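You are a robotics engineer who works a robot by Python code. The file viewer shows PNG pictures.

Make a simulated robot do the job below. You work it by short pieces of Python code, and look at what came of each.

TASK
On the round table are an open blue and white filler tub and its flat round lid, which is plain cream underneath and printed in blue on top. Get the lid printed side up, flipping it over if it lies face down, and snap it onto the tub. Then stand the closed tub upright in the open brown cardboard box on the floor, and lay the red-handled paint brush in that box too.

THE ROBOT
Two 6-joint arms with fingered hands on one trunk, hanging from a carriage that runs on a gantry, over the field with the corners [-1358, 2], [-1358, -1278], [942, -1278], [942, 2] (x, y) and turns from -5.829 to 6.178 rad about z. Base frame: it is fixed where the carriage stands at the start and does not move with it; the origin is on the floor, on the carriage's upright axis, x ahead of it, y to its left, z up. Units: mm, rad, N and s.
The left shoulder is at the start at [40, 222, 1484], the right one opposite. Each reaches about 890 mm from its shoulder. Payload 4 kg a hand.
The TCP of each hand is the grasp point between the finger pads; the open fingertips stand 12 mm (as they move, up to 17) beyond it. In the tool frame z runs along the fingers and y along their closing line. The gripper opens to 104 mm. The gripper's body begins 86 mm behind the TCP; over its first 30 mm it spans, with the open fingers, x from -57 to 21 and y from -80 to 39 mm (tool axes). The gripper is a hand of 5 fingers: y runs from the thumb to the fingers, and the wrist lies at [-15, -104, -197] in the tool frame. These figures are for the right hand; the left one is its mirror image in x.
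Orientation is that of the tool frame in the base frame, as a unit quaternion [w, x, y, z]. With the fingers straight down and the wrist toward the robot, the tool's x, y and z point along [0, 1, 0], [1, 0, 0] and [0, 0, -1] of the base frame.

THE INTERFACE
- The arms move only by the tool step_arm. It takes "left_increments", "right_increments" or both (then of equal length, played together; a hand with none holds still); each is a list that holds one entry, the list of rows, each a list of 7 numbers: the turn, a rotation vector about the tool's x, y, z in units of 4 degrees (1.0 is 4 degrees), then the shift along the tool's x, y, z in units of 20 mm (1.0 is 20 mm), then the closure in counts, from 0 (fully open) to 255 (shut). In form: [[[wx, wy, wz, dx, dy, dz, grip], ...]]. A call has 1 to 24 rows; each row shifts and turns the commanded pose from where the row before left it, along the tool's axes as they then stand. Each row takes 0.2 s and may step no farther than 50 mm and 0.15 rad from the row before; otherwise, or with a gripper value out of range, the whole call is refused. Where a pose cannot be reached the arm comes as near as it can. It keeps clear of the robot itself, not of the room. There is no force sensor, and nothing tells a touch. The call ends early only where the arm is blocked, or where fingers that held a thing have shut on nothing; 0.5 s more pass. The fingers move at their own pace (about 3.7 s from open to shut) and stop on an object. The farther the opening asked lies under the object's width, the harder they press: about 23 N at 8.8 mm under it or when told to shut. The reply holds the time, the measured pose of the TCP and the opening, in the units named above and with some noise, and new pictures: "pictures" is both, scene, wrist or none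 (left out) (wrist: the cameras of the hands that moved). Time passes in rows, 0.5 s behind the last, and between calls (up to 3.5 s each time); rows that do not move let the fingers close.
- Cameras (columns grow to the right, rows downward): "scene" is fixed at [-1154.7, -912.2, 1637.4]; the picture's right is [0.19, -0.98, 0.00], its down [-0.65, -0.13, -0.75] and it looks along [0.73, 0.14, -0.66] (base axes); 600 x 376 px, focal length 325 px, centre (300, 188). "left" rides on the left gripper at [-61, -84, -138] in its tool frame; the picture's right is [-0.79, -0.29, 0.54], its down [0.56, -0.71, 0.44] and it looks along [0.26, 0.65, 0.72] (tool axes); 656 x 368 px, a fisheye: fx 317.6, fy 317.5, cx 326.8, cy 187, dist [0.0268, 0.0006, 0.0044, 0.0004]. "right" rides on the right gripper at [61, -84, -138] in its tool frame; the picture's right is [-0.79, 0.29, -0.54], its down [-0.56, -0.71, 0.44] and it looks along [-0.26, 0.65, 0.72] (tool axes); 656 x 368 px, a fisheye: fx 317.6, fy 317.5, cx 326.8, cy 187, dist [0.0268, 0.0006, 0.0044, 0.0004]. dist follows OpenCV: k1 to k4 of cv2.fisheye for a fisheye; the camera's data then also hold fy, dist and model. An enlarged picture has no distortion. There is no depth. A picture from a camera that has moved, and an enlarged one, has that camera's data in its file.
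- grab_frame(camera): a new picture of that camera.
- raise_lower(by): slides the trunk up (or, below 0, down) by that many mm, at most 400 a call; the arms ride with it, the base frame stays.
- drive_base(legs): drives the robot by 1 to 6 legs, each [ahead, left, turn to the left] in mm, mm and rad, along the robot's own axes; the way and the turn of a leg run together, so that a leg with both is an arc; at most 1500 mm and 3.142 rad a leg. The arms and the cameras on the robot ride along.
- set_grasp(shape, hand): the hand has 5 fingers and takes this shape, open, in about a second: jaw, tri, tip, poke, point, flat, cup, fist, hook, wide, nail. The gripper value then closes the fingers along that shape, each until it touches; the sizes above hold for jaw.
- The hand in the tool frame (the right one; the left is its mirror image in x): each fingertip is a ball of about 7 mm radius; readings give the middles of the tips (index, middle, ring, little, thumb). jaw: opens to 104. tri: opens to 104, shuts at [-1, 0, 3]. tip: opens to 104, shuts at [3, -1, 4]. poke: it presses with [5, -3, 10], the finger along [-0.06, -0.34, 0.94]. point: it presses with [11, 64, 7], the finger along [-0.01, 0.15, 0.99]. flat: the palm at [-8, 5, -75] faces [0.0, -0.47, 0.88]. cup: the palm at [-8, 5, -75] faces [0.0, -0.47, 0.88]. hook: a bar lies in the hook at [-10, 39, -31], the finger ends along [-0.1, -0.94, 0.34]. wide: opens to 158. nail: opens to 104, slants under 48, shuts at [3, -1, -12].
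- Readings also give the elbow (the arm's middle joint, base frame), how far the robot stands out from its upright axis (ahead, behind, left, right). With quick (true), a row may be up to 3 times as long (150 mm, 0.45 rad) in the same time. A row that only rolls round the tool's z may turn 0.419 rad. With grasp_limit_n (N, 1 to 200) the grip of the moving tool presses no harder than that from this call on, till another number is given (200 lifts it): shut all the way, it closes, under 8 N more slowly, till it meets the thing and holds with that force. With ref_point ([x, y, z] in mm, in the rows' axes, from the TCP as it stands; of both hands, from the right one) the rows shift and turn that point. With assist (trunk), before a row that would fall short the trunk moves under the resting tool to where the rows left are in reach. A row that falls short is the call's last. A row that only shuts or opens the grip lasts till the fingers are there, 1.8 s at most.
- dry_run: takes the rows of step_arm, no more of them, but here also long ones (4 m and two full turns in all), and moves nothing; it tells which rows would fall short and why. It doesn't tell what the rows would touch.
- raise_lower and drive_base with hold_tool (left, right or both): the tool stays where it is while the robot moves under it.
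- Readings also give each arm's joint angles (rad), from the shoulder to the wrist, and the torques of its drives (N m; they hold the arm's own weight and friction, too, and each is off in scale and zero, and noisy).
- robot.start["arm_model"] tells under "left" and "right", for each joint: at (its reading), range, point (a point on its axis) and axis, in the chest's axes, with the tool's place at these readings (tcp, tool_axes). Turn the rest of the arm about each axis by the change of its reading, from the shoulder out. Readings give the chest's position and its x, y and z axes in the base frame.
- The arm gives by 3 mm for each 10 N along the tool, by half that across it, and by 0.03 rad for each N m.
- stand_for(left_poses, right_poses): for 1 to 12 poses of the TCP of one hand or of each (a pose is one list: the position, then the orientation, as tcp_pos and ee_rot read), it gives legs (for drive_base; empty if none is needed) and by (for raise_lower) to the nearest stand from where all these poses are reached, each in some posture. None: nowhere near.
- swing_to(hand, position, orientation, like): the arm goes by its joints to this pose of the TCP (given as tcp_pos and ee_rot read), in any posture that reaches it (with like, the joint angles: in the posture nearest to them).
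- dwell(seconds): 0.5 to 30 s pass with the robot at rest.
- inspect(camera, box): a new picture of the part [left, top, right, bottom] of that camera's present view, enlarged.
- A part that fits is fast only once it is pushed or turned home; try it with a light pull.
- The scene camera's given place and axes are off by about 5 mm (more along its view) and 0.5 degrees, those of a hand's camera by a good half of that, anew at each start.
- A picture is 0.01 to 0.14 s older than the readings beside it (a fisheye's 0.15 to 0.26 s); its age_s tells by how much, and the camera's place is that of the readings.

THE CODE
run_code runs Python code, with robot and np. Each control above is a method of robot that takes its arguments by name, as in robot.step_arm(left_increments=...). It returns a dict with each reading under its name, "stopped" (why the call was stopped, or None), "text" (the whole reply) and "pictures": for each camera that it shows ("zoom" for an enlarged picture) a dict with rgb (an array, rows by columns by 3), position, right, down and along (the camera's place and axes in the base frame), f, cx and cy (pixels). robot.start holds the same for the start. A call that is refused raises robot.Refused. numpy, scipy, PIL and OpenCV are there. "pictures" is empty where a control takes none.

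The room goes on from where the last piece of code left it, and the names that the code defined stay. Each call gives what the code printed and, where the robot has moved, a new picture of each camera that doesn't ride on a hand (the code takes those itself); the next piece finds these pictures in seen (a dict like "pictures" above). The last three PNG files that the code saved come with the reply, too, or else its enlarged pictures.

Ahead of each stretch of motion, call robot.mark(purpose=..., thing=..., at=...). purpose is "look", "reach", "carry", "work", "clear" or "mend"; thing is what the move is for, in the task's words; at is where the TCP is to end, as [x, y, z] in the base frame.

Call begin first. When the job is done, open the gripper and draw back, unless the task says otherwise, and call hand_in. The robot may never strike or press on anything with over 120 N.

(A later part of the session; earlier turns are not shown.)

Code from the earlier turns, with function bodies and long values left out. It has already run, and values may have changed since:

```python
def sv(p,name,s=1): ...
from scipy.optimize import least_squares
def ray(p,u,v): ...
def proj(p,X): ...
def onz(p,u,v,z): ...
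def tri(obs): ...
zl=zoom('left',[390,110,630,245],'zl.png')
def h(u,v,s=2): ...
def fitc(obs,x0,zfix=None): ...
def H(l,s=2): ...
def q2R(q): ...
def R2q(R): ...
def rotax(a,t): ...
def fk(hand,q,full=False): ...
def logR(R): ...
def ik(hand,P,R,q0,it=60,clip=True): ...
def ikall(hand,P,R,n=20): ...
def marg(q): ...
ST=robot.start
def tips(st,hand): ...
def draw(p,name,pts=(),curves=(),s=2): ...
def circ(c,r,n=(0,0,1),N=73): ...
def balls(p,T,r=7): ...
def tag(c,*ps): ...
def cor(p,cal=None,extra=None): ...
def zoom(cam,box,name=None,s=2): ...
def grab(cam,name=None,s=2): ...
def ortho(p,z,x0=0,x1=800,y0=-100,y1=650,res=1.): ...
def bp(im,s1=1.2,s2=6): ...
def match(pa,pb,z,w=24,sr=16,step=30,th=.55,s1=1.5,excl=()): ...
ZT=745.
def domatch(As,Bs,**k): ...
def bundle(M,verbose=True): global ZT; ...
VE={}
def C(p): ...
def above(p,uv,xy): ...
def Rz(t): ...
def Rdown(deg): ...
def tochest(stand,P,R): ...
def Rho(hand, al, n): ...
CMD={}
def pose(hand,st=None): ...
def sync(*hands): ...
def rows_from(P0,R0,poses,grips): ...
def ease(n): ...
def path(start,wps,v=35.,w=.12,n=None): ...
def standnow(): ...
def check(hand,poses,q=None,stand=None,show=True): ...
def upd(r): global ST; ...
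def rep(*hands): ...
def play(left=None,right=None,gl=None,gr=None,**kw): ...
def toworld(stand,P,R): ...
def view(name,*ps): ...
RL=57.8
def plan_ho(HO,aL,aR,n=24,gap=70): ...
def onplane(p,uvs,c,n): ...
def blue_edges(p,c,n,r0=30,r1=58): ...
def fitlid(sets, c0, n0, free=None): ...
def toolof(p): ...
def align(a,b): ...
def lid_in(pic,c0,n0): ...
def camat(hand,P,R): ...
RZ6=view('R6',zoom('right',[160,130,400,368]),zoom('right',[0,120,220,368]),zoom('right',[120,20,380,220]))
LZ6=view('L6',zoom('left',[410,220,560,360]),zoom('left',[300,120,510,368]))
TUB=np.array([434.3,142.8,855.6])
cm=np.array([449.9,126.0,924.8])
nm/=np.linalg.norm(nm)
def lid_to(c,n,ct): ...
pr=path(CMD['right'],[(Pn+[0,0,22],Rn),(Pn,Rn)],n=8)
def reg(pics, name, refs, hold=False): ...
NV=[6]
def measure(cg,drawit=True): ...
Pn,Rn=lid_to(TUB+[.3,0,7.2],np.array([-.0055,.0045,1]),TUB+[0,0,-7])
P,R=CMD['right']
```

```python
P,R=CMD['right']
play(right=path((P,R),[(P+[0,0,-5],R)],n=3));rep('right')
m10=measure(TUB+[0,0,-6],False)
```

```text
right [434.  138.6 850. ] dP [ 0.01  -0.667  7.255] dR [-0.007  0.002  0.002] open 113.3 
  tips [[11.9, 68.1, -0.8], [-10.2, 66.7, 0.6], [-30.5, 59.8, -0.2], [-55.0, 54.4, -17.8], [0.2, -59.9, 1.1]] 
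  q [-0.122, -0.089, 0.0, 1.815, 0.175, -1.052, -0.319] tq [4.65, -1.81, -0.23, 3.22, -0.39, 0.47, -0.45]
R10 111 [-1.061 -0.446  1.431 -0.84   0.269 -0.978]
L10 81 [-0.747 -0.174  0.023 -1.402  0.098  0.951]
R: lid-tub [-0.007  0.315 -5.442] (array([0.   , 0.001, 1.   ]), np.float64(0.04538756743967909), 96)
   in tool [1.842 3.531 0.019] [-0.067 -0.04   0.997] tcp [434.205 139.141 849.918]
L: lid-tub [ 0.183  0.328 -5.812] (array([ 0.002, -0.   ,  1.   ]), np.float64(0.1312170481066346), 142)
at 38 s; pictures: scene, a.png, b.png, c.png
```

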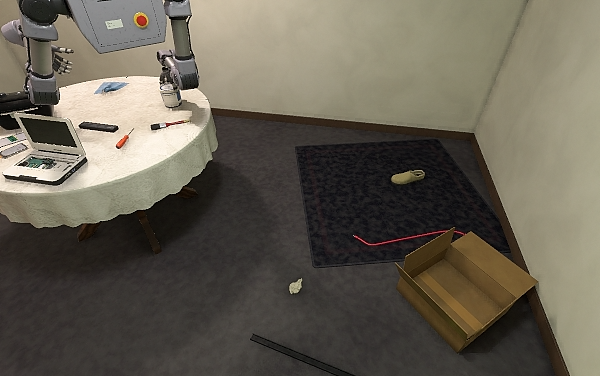

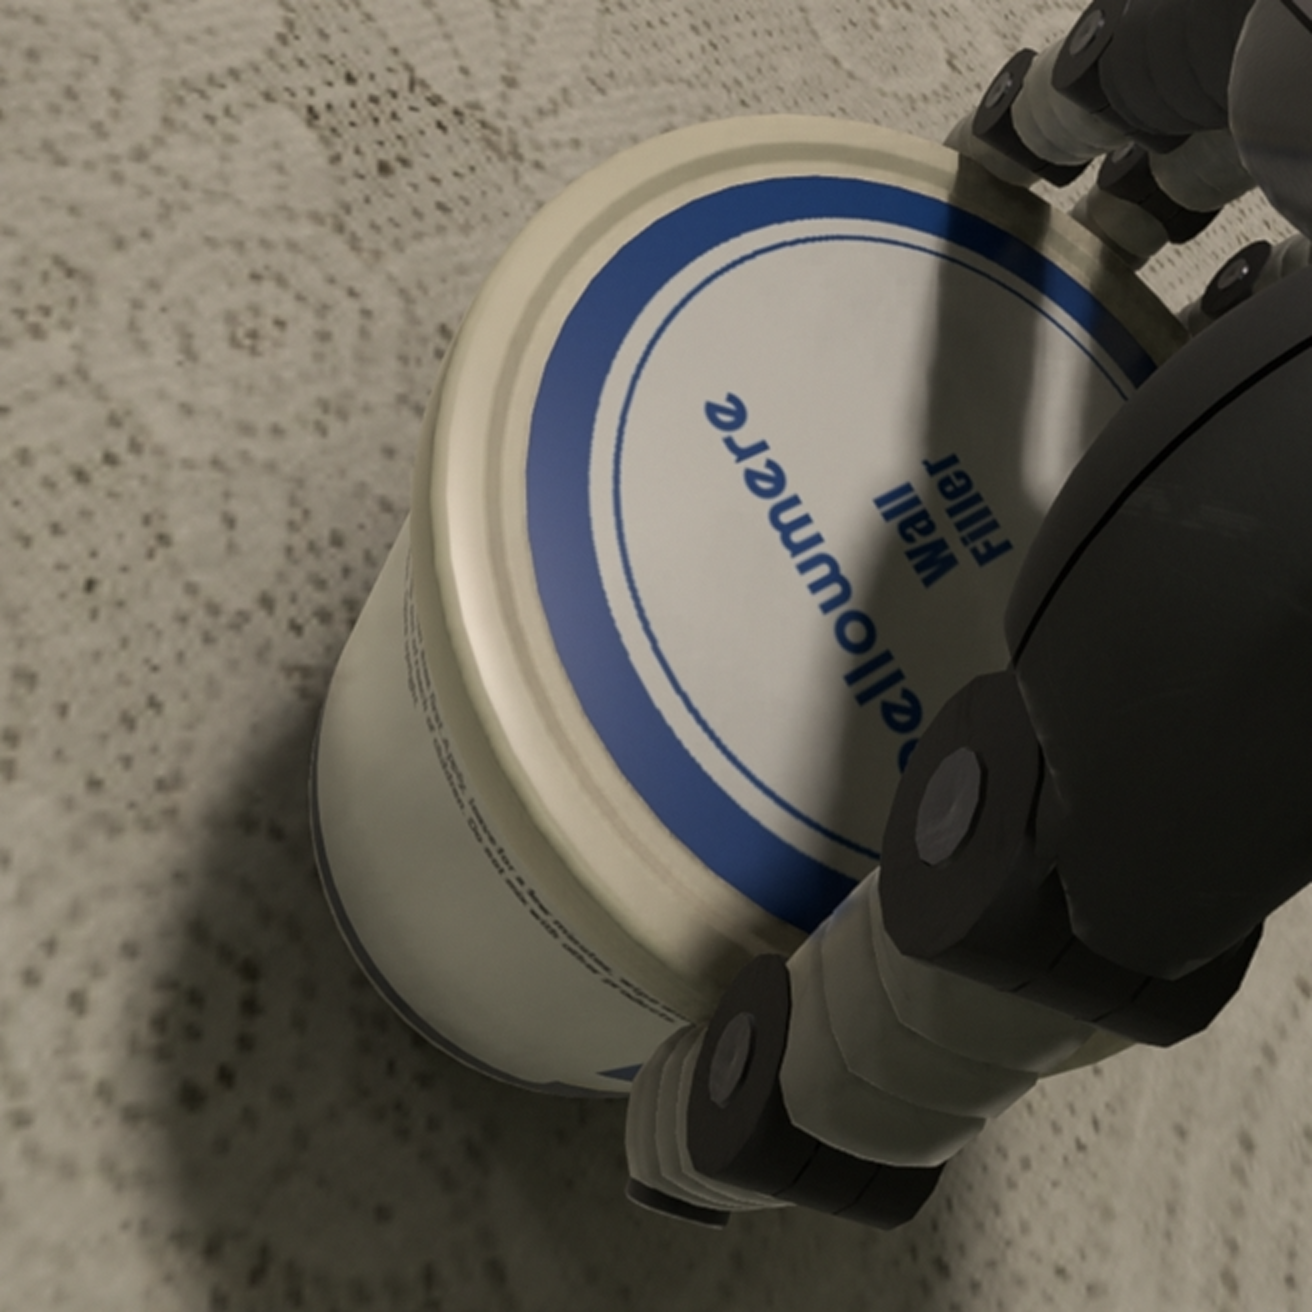

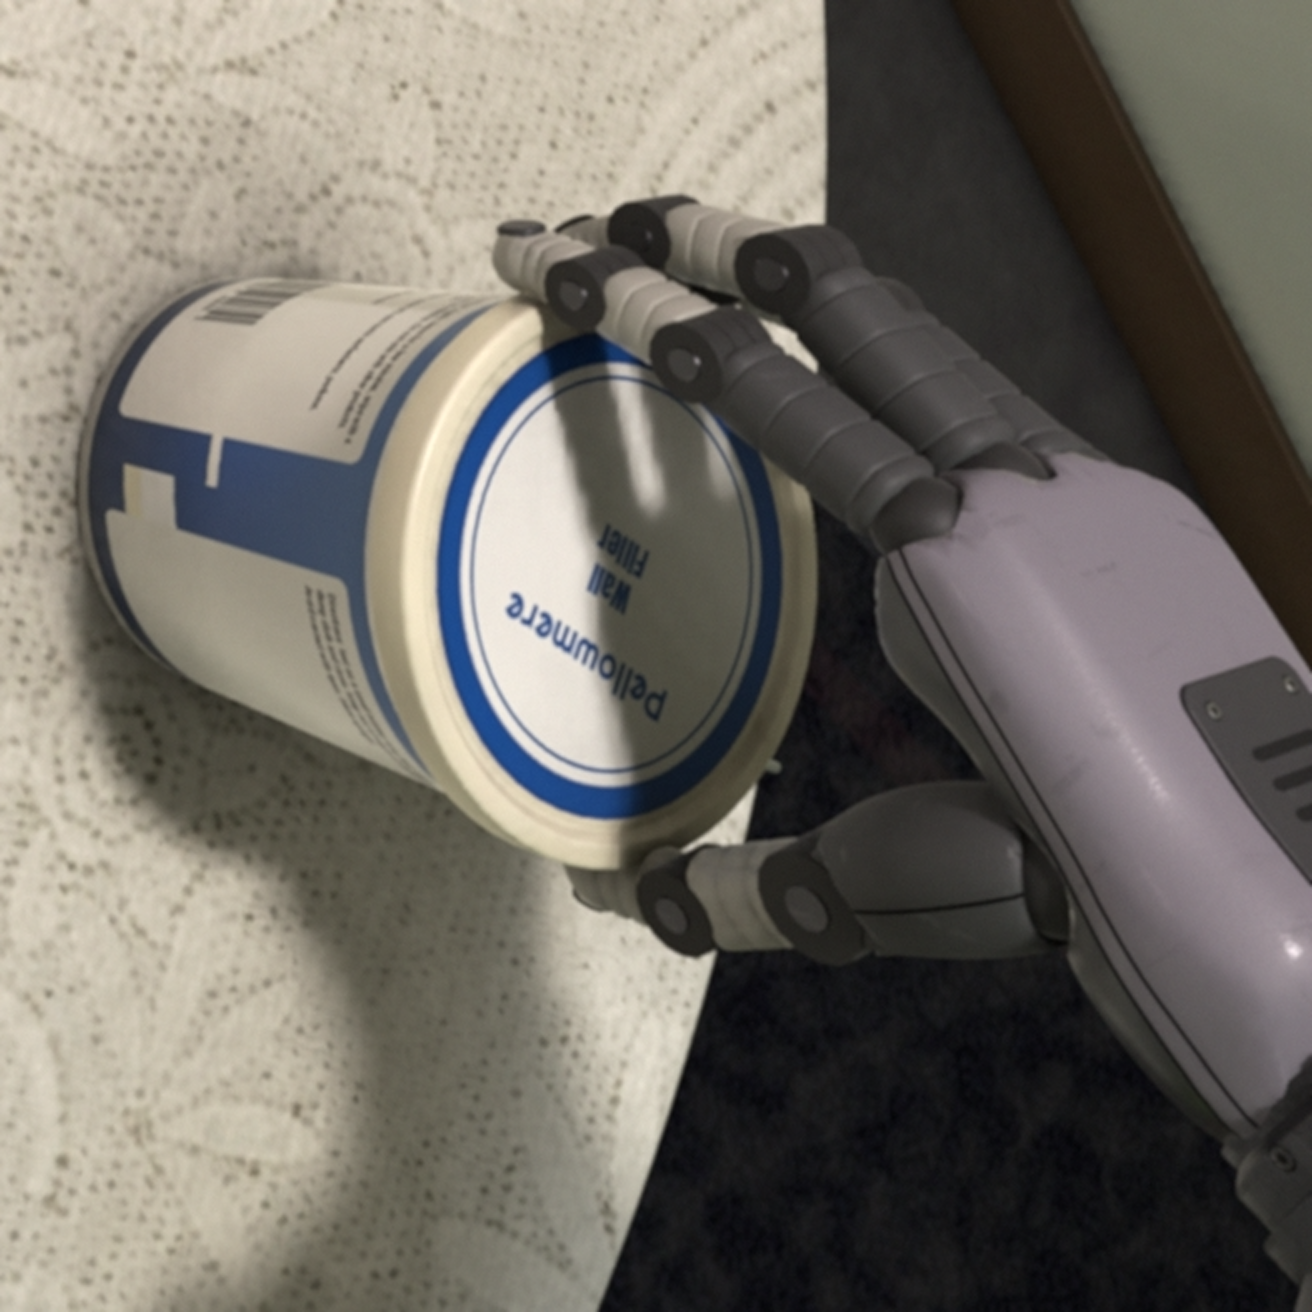

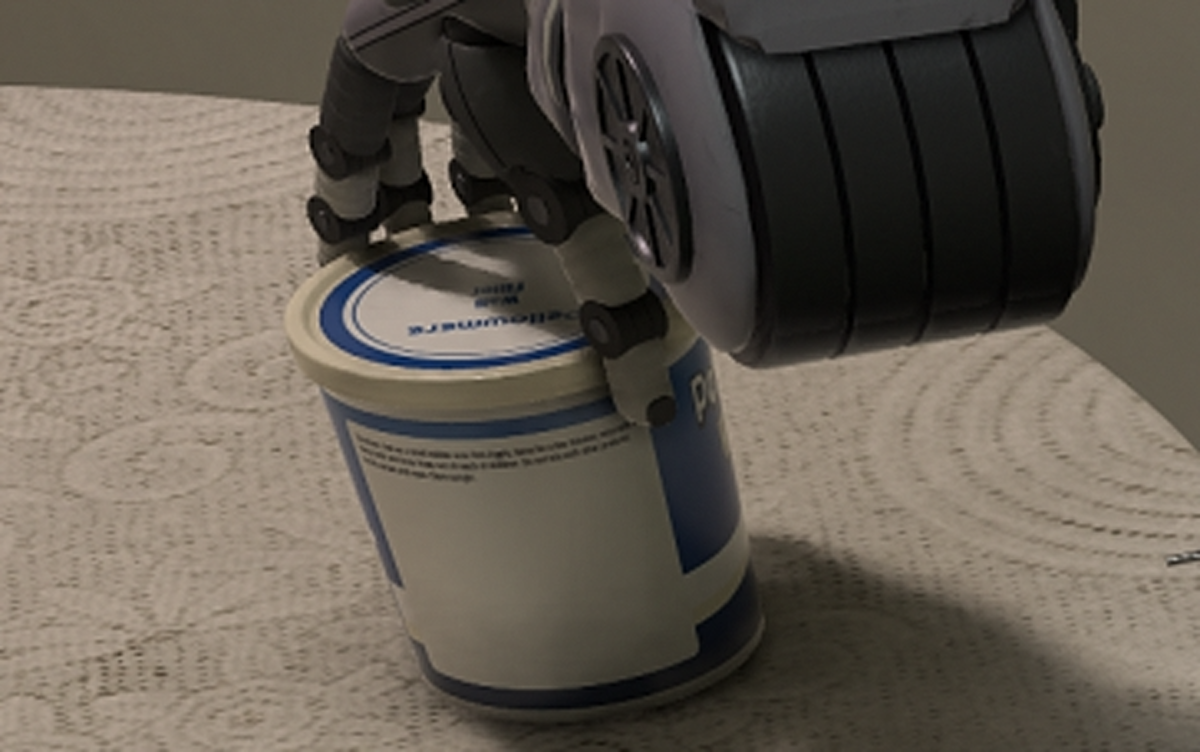

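```python
P,R=CMD['right']
robot.mark(purpose='work',thing='lid',at=(P+[0,0,14]).tolist())
play(right=path((P,R),[(P+[0,0,14],R)],n=6));rep('right')
m11=measure(TUB+[0,0,-3],False)
```

```text
right [433.9 140.  854. ] dP [-0.09   0.733 -2.745] dR [0.002 0.004 0.001] open 113.7 
  tips [[12.5, 65.3, -1.1], [-10.2, 65.6, 0.3], [-31.1, 59.1, -0.9], [-55.0, 54.4, -17.8], [1.0, -61.1, -0.8]] 
  q [-0.119, -0.091, 0.0, 1.827, 0.169, -1.077, -0.318] tq [10.78, -3.88, -0.59, 10.54, -0.67, 1.2, -0.23]
R11 118 [-0.324  0.852  0.687 -1.054  0.853  0.37 ]
L11 81 [-1.206 -0.044 -0.187 -1.033  0.063  1.182]
R: lid-tub [-0.714  0.689 -4.473] (array([-0.001,  0.018,  1.   ]), np.float64(0.04745544278090108), 100)
   in tool [0.396 2.558 3.308] [-0.076 -0.048  0.996] tcp [432.851 140.857 854.317]
L: lid-tub [-0.125  0.585 -5.47 ] (array([-0.001,  0.016,  1.   ]), np.float64(0.13255887999369875), 142)
at 39 s; pictures: scene, a.png, b.png, c.png
```

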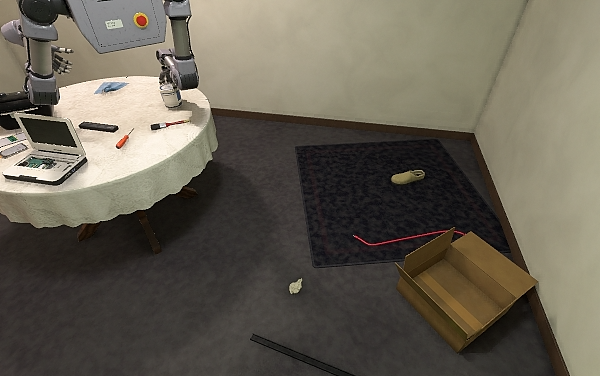

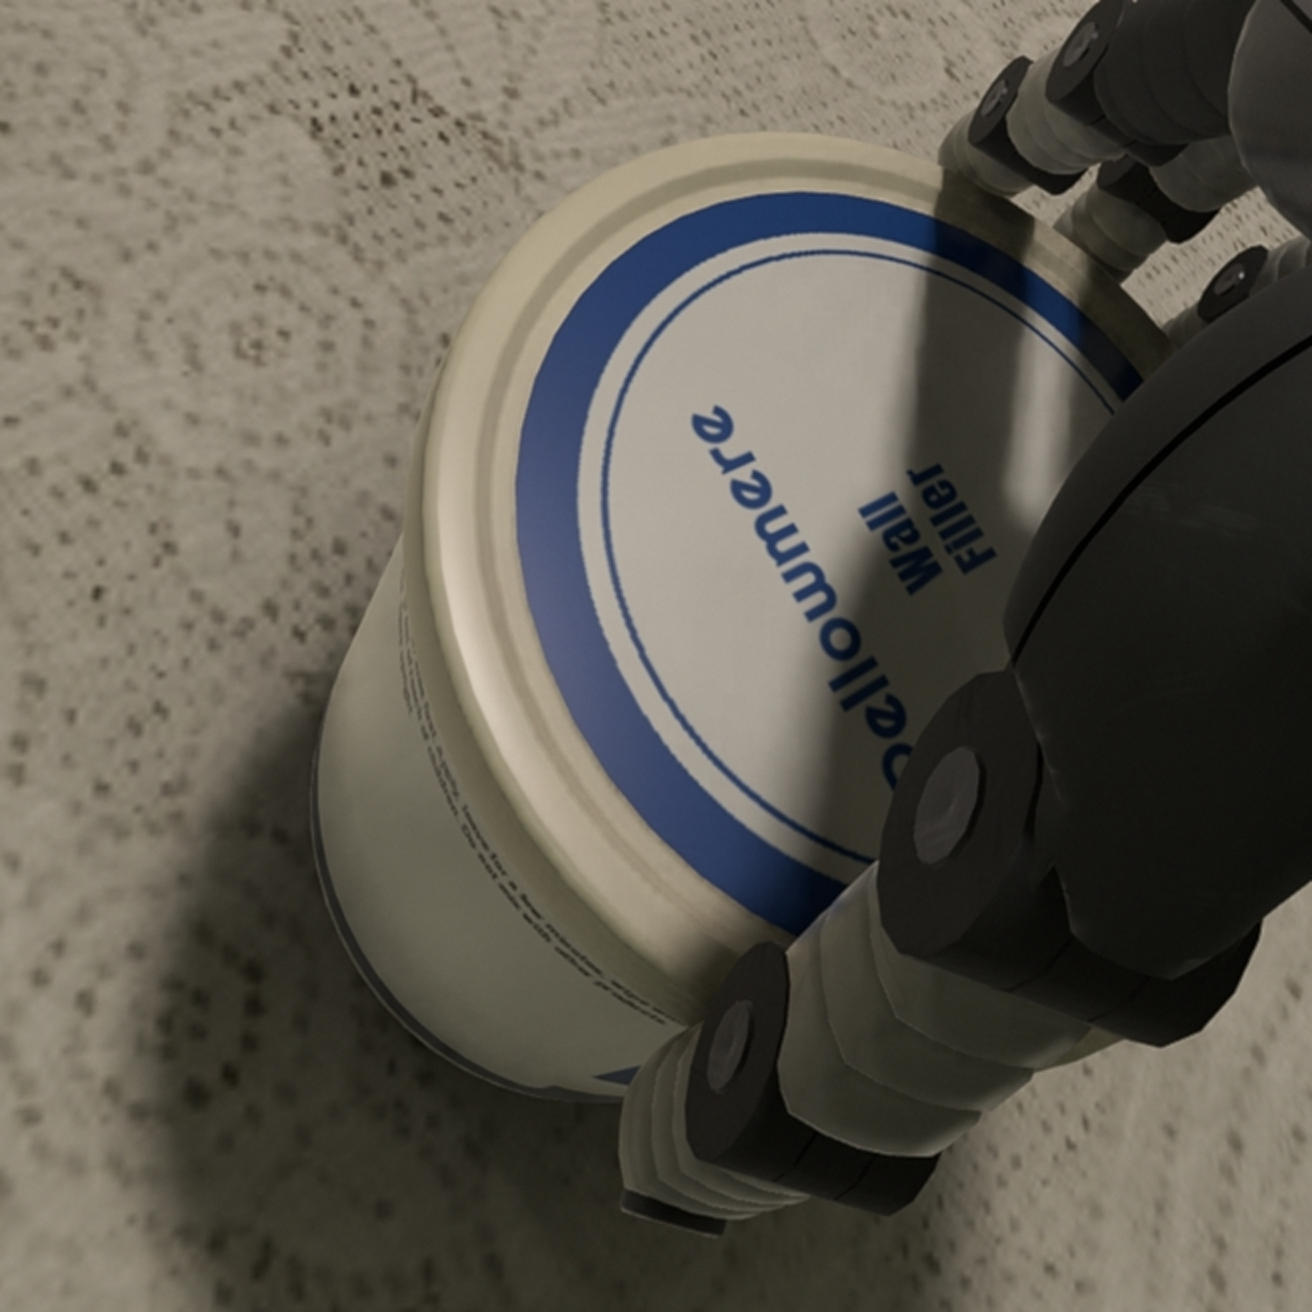

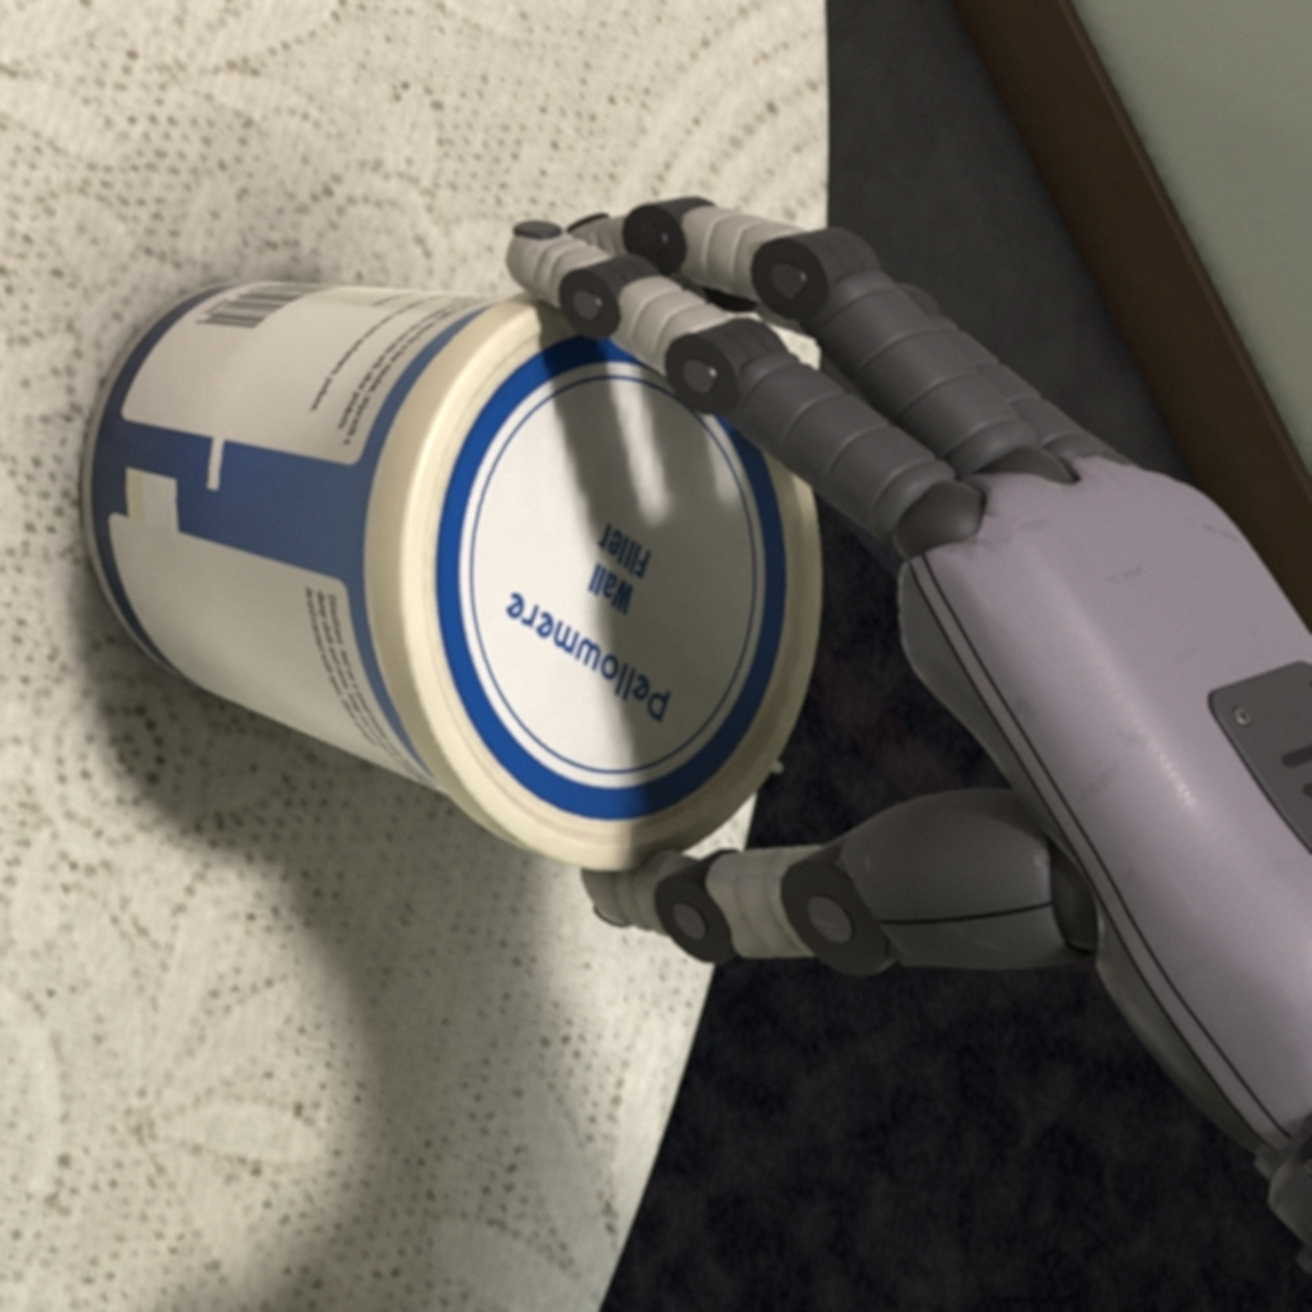

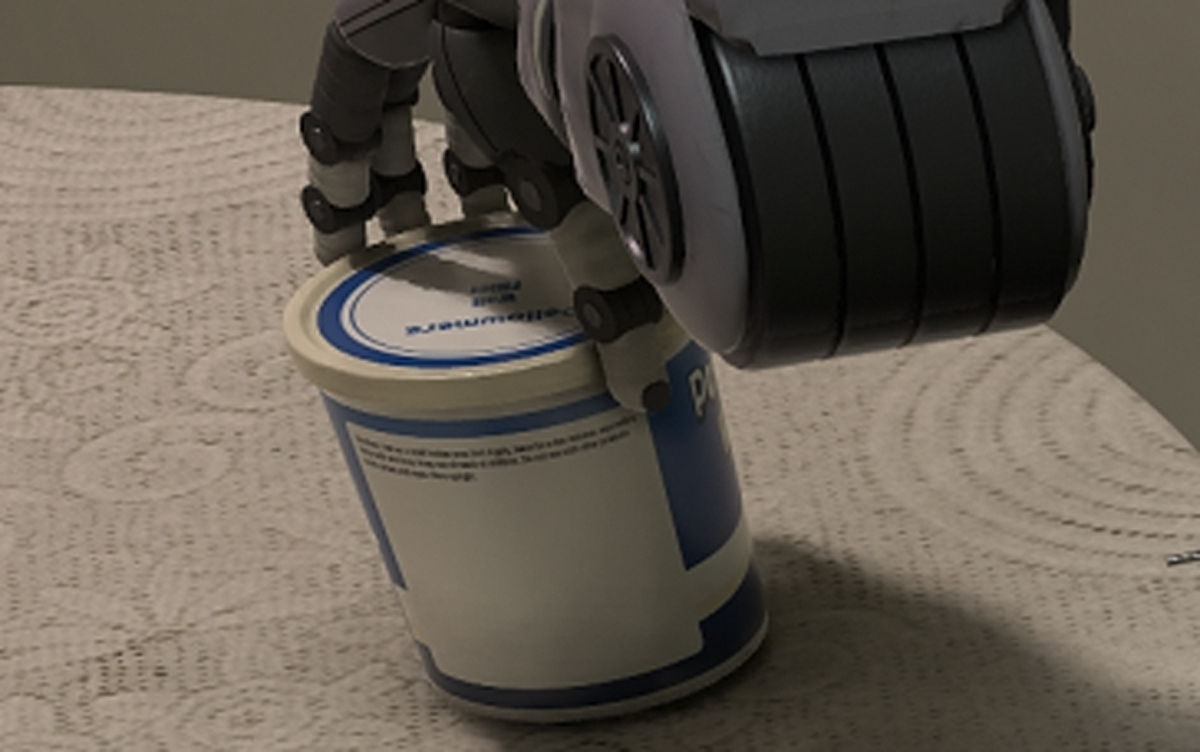

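```python
a,b,Rz_,Lz_,s=m11
pR=C(Rz_[0]);pL=C(Lz_[0]);Pt,Rt=toolof(Rz_[0])
for n,ur,ul in (('idx DIP',(995,98),(588,303)),('idx PIP',(1078,48),(700,372)),('th IP',(730,1045),(683,917)),('th MP',(947,805),(830,915))):
    X,e=tri([(pR,*h(*ur)),(pL,*h(*ul))]);print(n,Rt.T@(X-Pt),e[0])
for n,ul,us in (('idx tip',(533,263),None),('th tip',(610,897),(638,385))):
    if us: X,e=tri([(pL,*h(*ul)),(C(s),*h(*us)),(pR,*h(686,1145))]);print(n,Rt.T@(X-Pt),e)
    else: print(n,Rt.T@(onplane(pL,[h(*ul)],Pt+Rt[:,0]*12.5,Rt[:,0])[0]-Pt))
print(tips(ST,'right')-TUB)
z=zoom('left',[455,235,515,335],'a.png')
```

```text
idx DIP [ 17.19   61.623 -15.041] 0.1500059576657831
idx PIP [ 17.441  51.56  -37.856] 0.4313627653673666
th IP [  7.881 -59.221 -18.098] 0.19760059177509945
th MP [ 12.223 -46.5   -51.176] 0.2629697917383252
idx tip [12.5   67.172  0.466]
th tip [  0.642 -63.773   2.135] [np.float64(1.4792177492248675), np.float64(0.7048883784476273), np.float64(0.8659104383036584)]
[[ 20.024  60.359   2.323]
 [ 40.     49.871  -0.553]
 [ 55.248  34.127  -0.928]
 [ 74.662  17.614  14.215]
 [-30.557 -55.945  -2.613]]
at 39 s; pictures: a.png
```

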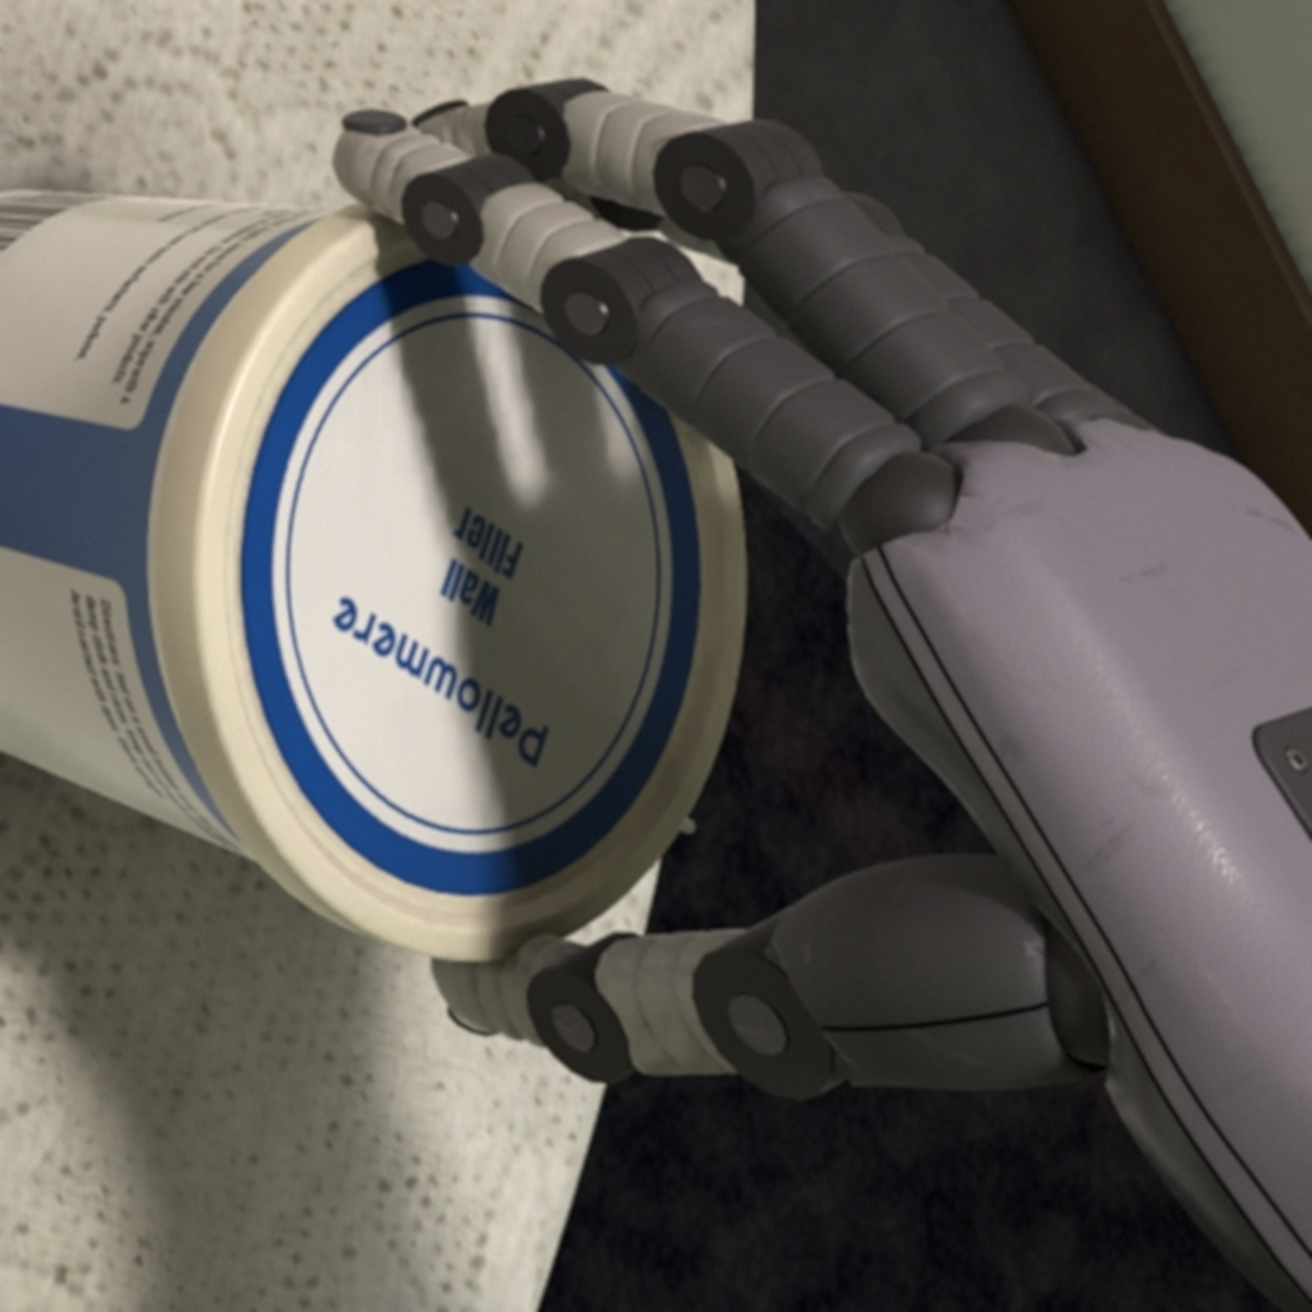

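```python
P,R=CMD['right']
Rc=Rdown(61.5)@rotax([1,0,0],np.radians(1.2))@rotax([0,1,0],np.radians(-1))
Pc=np.array([434.3,142.0,852.0])-Rc@np.array([-3,2.4,0])
robot.mark(purpose='reach',thing='closed filler tub',at=Pc.tolist())
P1=P+[0,0,-3]
ps=[(P1,R)]*3+path((P1,R),[(Pc,Rc)],n=3)+[(Pc,Rc)]*5
play(right=ps,gr=[88,70,56,54,54,54,68,82,96,102,102],grasp_limit_n=200);rep('right')
m12=measure(TUB+[0,0,-6],False)
robot.mark(purpose='carry',thing='closed filler tub',at=[-100,-1560,108])
play(right=path(CMD['right'],[(Pc+[0,0,16],Rc)],n=5));rep('right')
m13=measure(TUB+[0,0,4],False)
```

```text
right [429.2 142.6 852.3] dP [-1.318  1.278  0.302] dR [0.004 0.001 0.002] open 113.7 
  tips [[11.9, 64.5, -0.9], [-10.2, 65.6, 0.3], [-30.8, 59.8, -0.6], [-54.5, 55.0, -18.6], [0.8, -59.8, 0.8]] 
  q [-0.099, -0.168, 0.0, 1.803, 0.014, -1.105, -0.344] tq [8.76, -2.97, -0.51, 6.98, -0.83, 0.9, -0.3]
R12 110 [-0.019  0.379 -0.165  0.667  1.572 -0.562]
L12 86 [-1.411  0.081 -0.079 -1.605 -0.033  1.232]
R: lid-tub [ 0.094  1.046 -5.504] (array([ 0.   , -0.001,  1.   ]), np.float64(0.04419020222316661), 120)
   in tool [-4.503  3.642  1.497] [0.015 0.025 1.   ] tcp [428.695 142.844 851.615]
L: lid-tub [ 0.162  1.143 -5.609] (array([ 0.001, -0.001,  1.   ]), np.float64(0.14374505406111027), 146)
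right [428.9 140.7 866.4] dP [-1.618 -0.622 -1.598] dR [-0.003 -0.002  0.002] open 102.9 
  tips [[11.9, 64.5, -0.9], [-10.2, 65.6, 0.3], [-30.8, 59.8, -0.6], [-54.5, 55.0, -18.6], [0.7, -59.7, 0.5]] 
  q [-0.101, -0.176, 0.0, 1.85, 0.007, -1.145, -0.346] tq [10.4, -4.07, -0.27, 10.25, -0.79, 1.3, -0.27]
R13 99 [-2.126  1.921  2.696  0.242  0.292 -0.888]
L13 87 [-1.445  0.107  0.083 -1.573  0.024  1.123]
R: lid-tub [-0.422  0.6    3.341] (array([-0.001, -0.023,  1.   ]), np.float64(0.0258533192157806), 114)
   in tool [-3.98   3.977  7.373] [0.024 0.041 0.999] tcp [428.455 142.003 866.335]
L: lid-tub [-0.241  0.561  3.301] (array([ 0.   , -0.022,  1.   ]), np.float64(0.13480691565022695), 146)
at 45 s; pictures: scene, a.png, b.png, c.png
```

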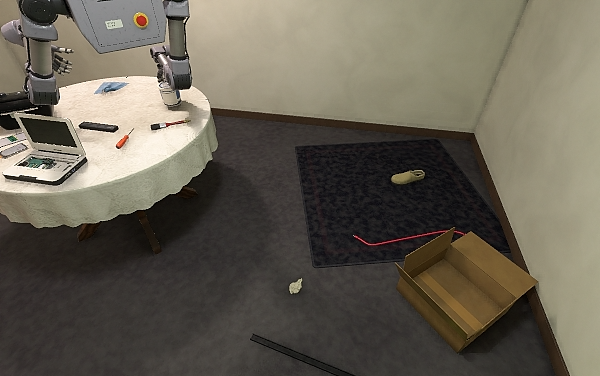

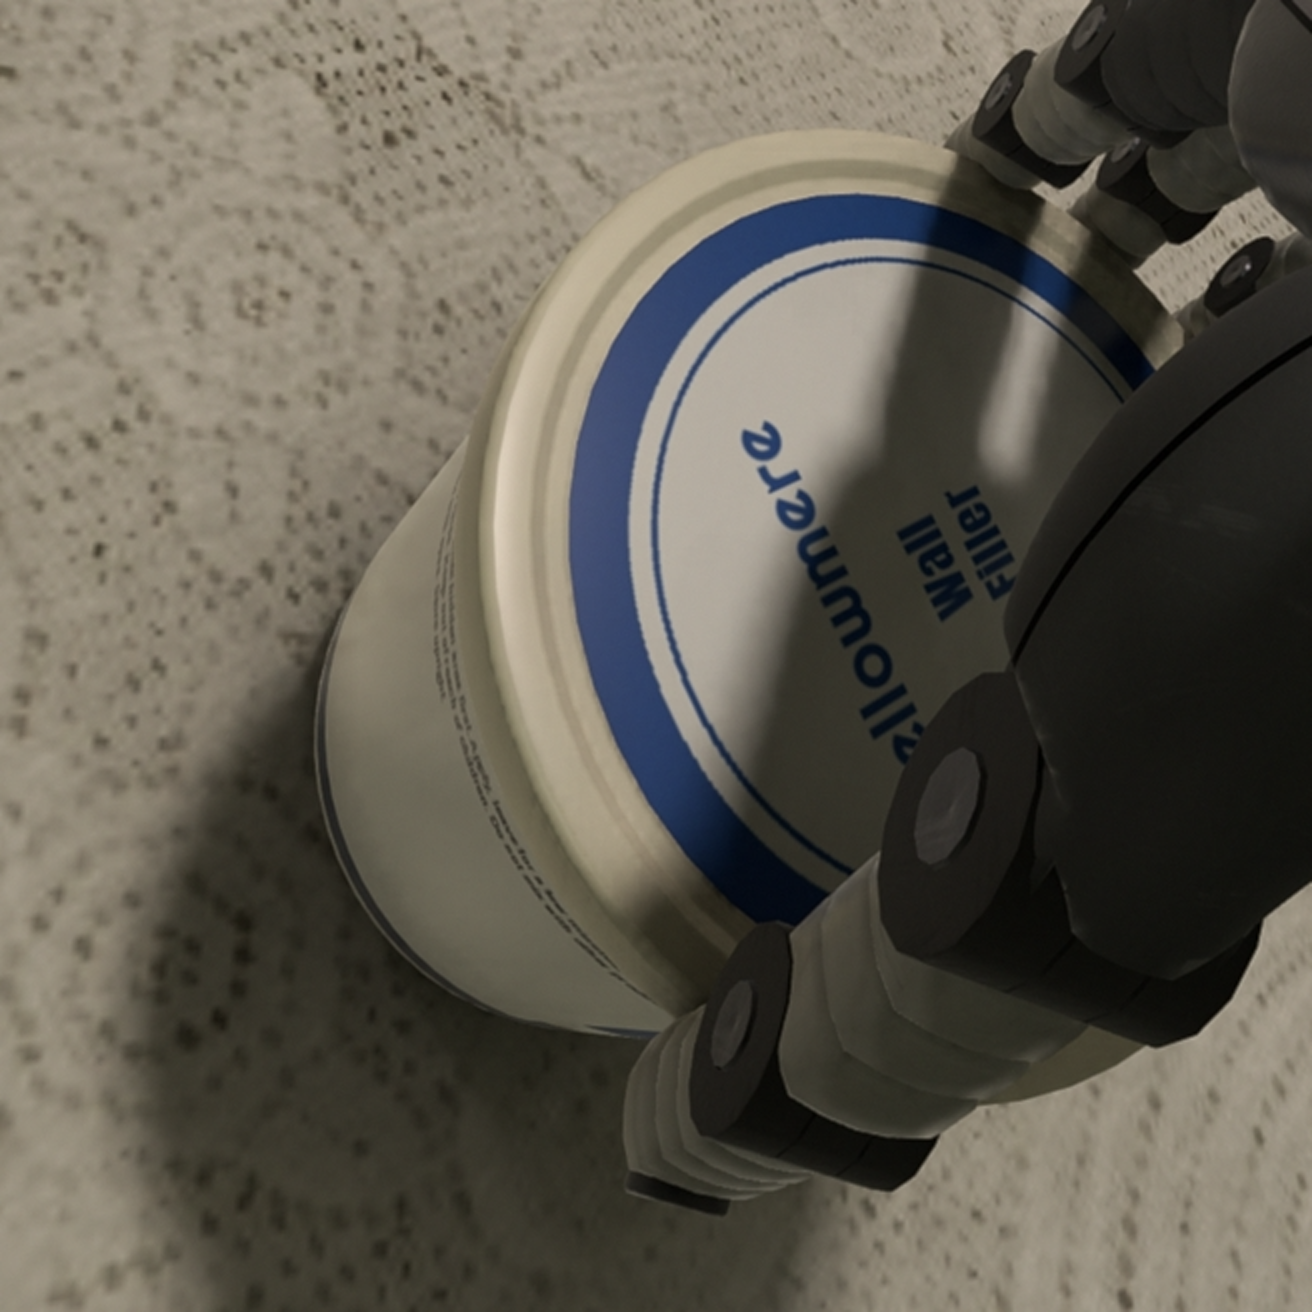

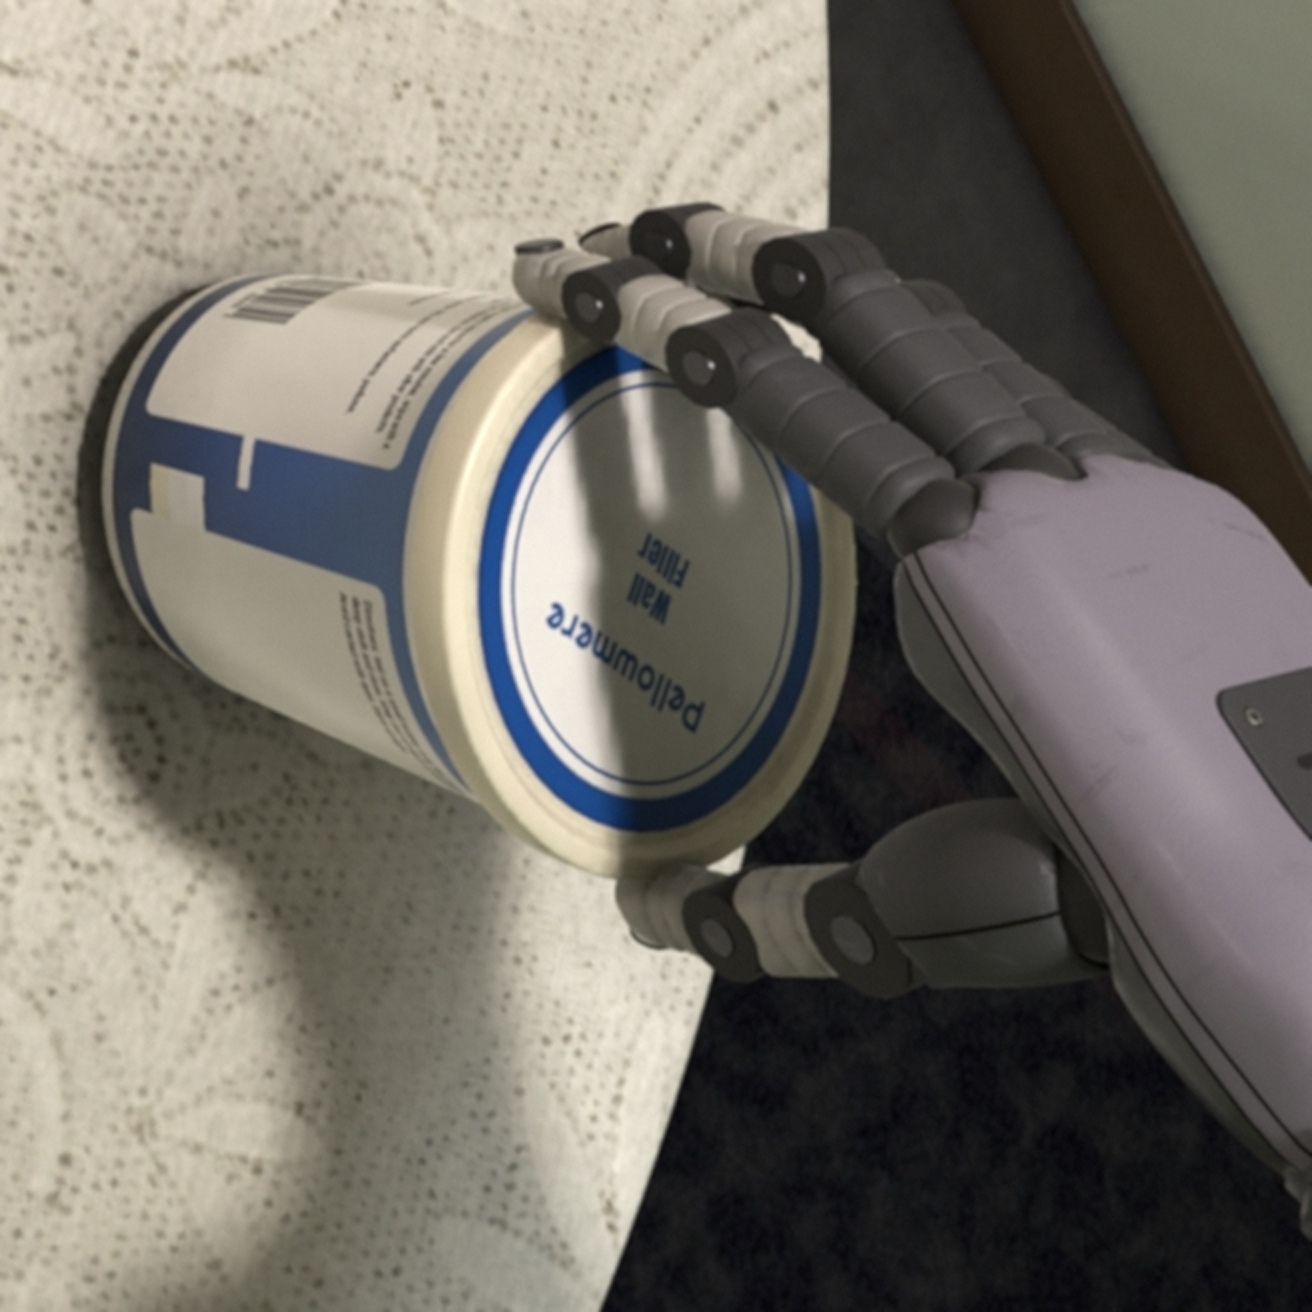

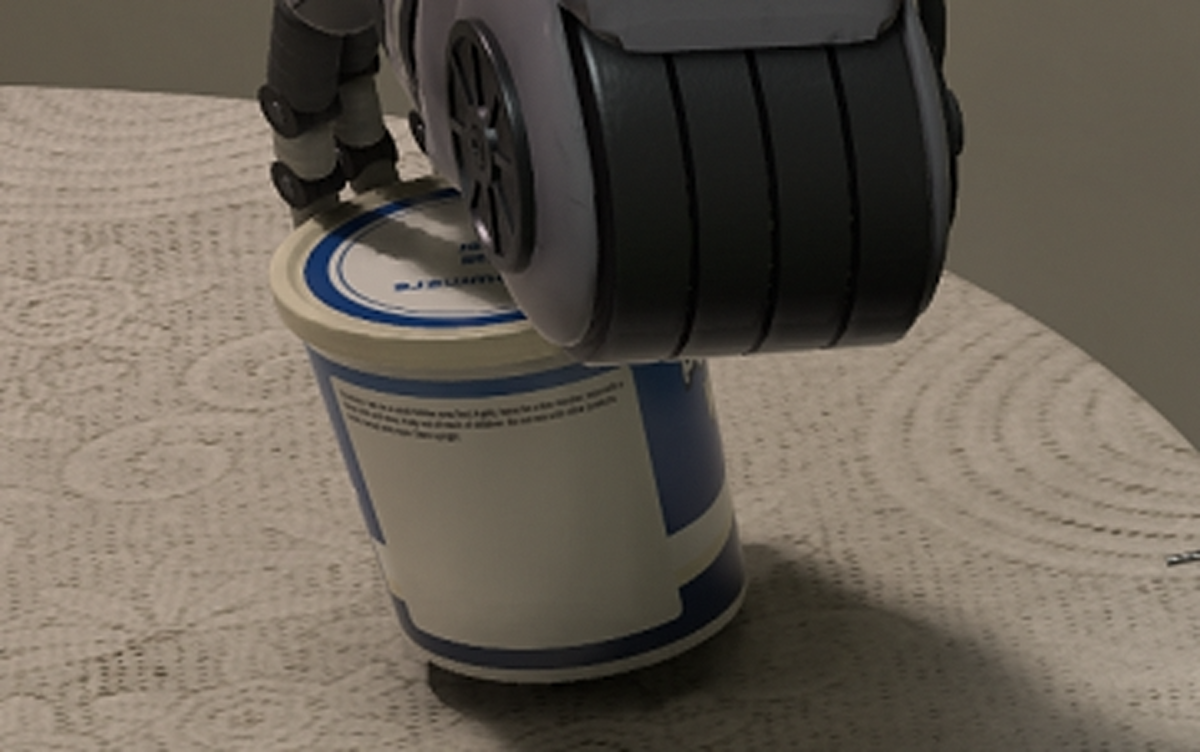

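```python
m14=measure(TUB+[0,0,3],False)
print(ST['time_s'])
```

```text
R14 97 [-2.106  1.951  2.704  0.302  0.233 -0.833]
L14 87 [-1.458  0.101  0.073 -1.581  0.041  1.135]
R: lid-tub [-0.411  0.577  3.337] (array([-0.001, -0.023,  1.   ]), np.float64(0.025186228226893093), 114)
   in tool [-4.001  3.962  7.379] [0.024 0.041 0.999] tcp [428.455 142.003 866.335]
L: lid-tub [-0.259  0.58   3.327] (array([ 0.   , -0.022,  1.   ]), np.float64(0.13488670649337564), 150)
44.8
at 45 s; pictures: a.png, b.png, c.png
```

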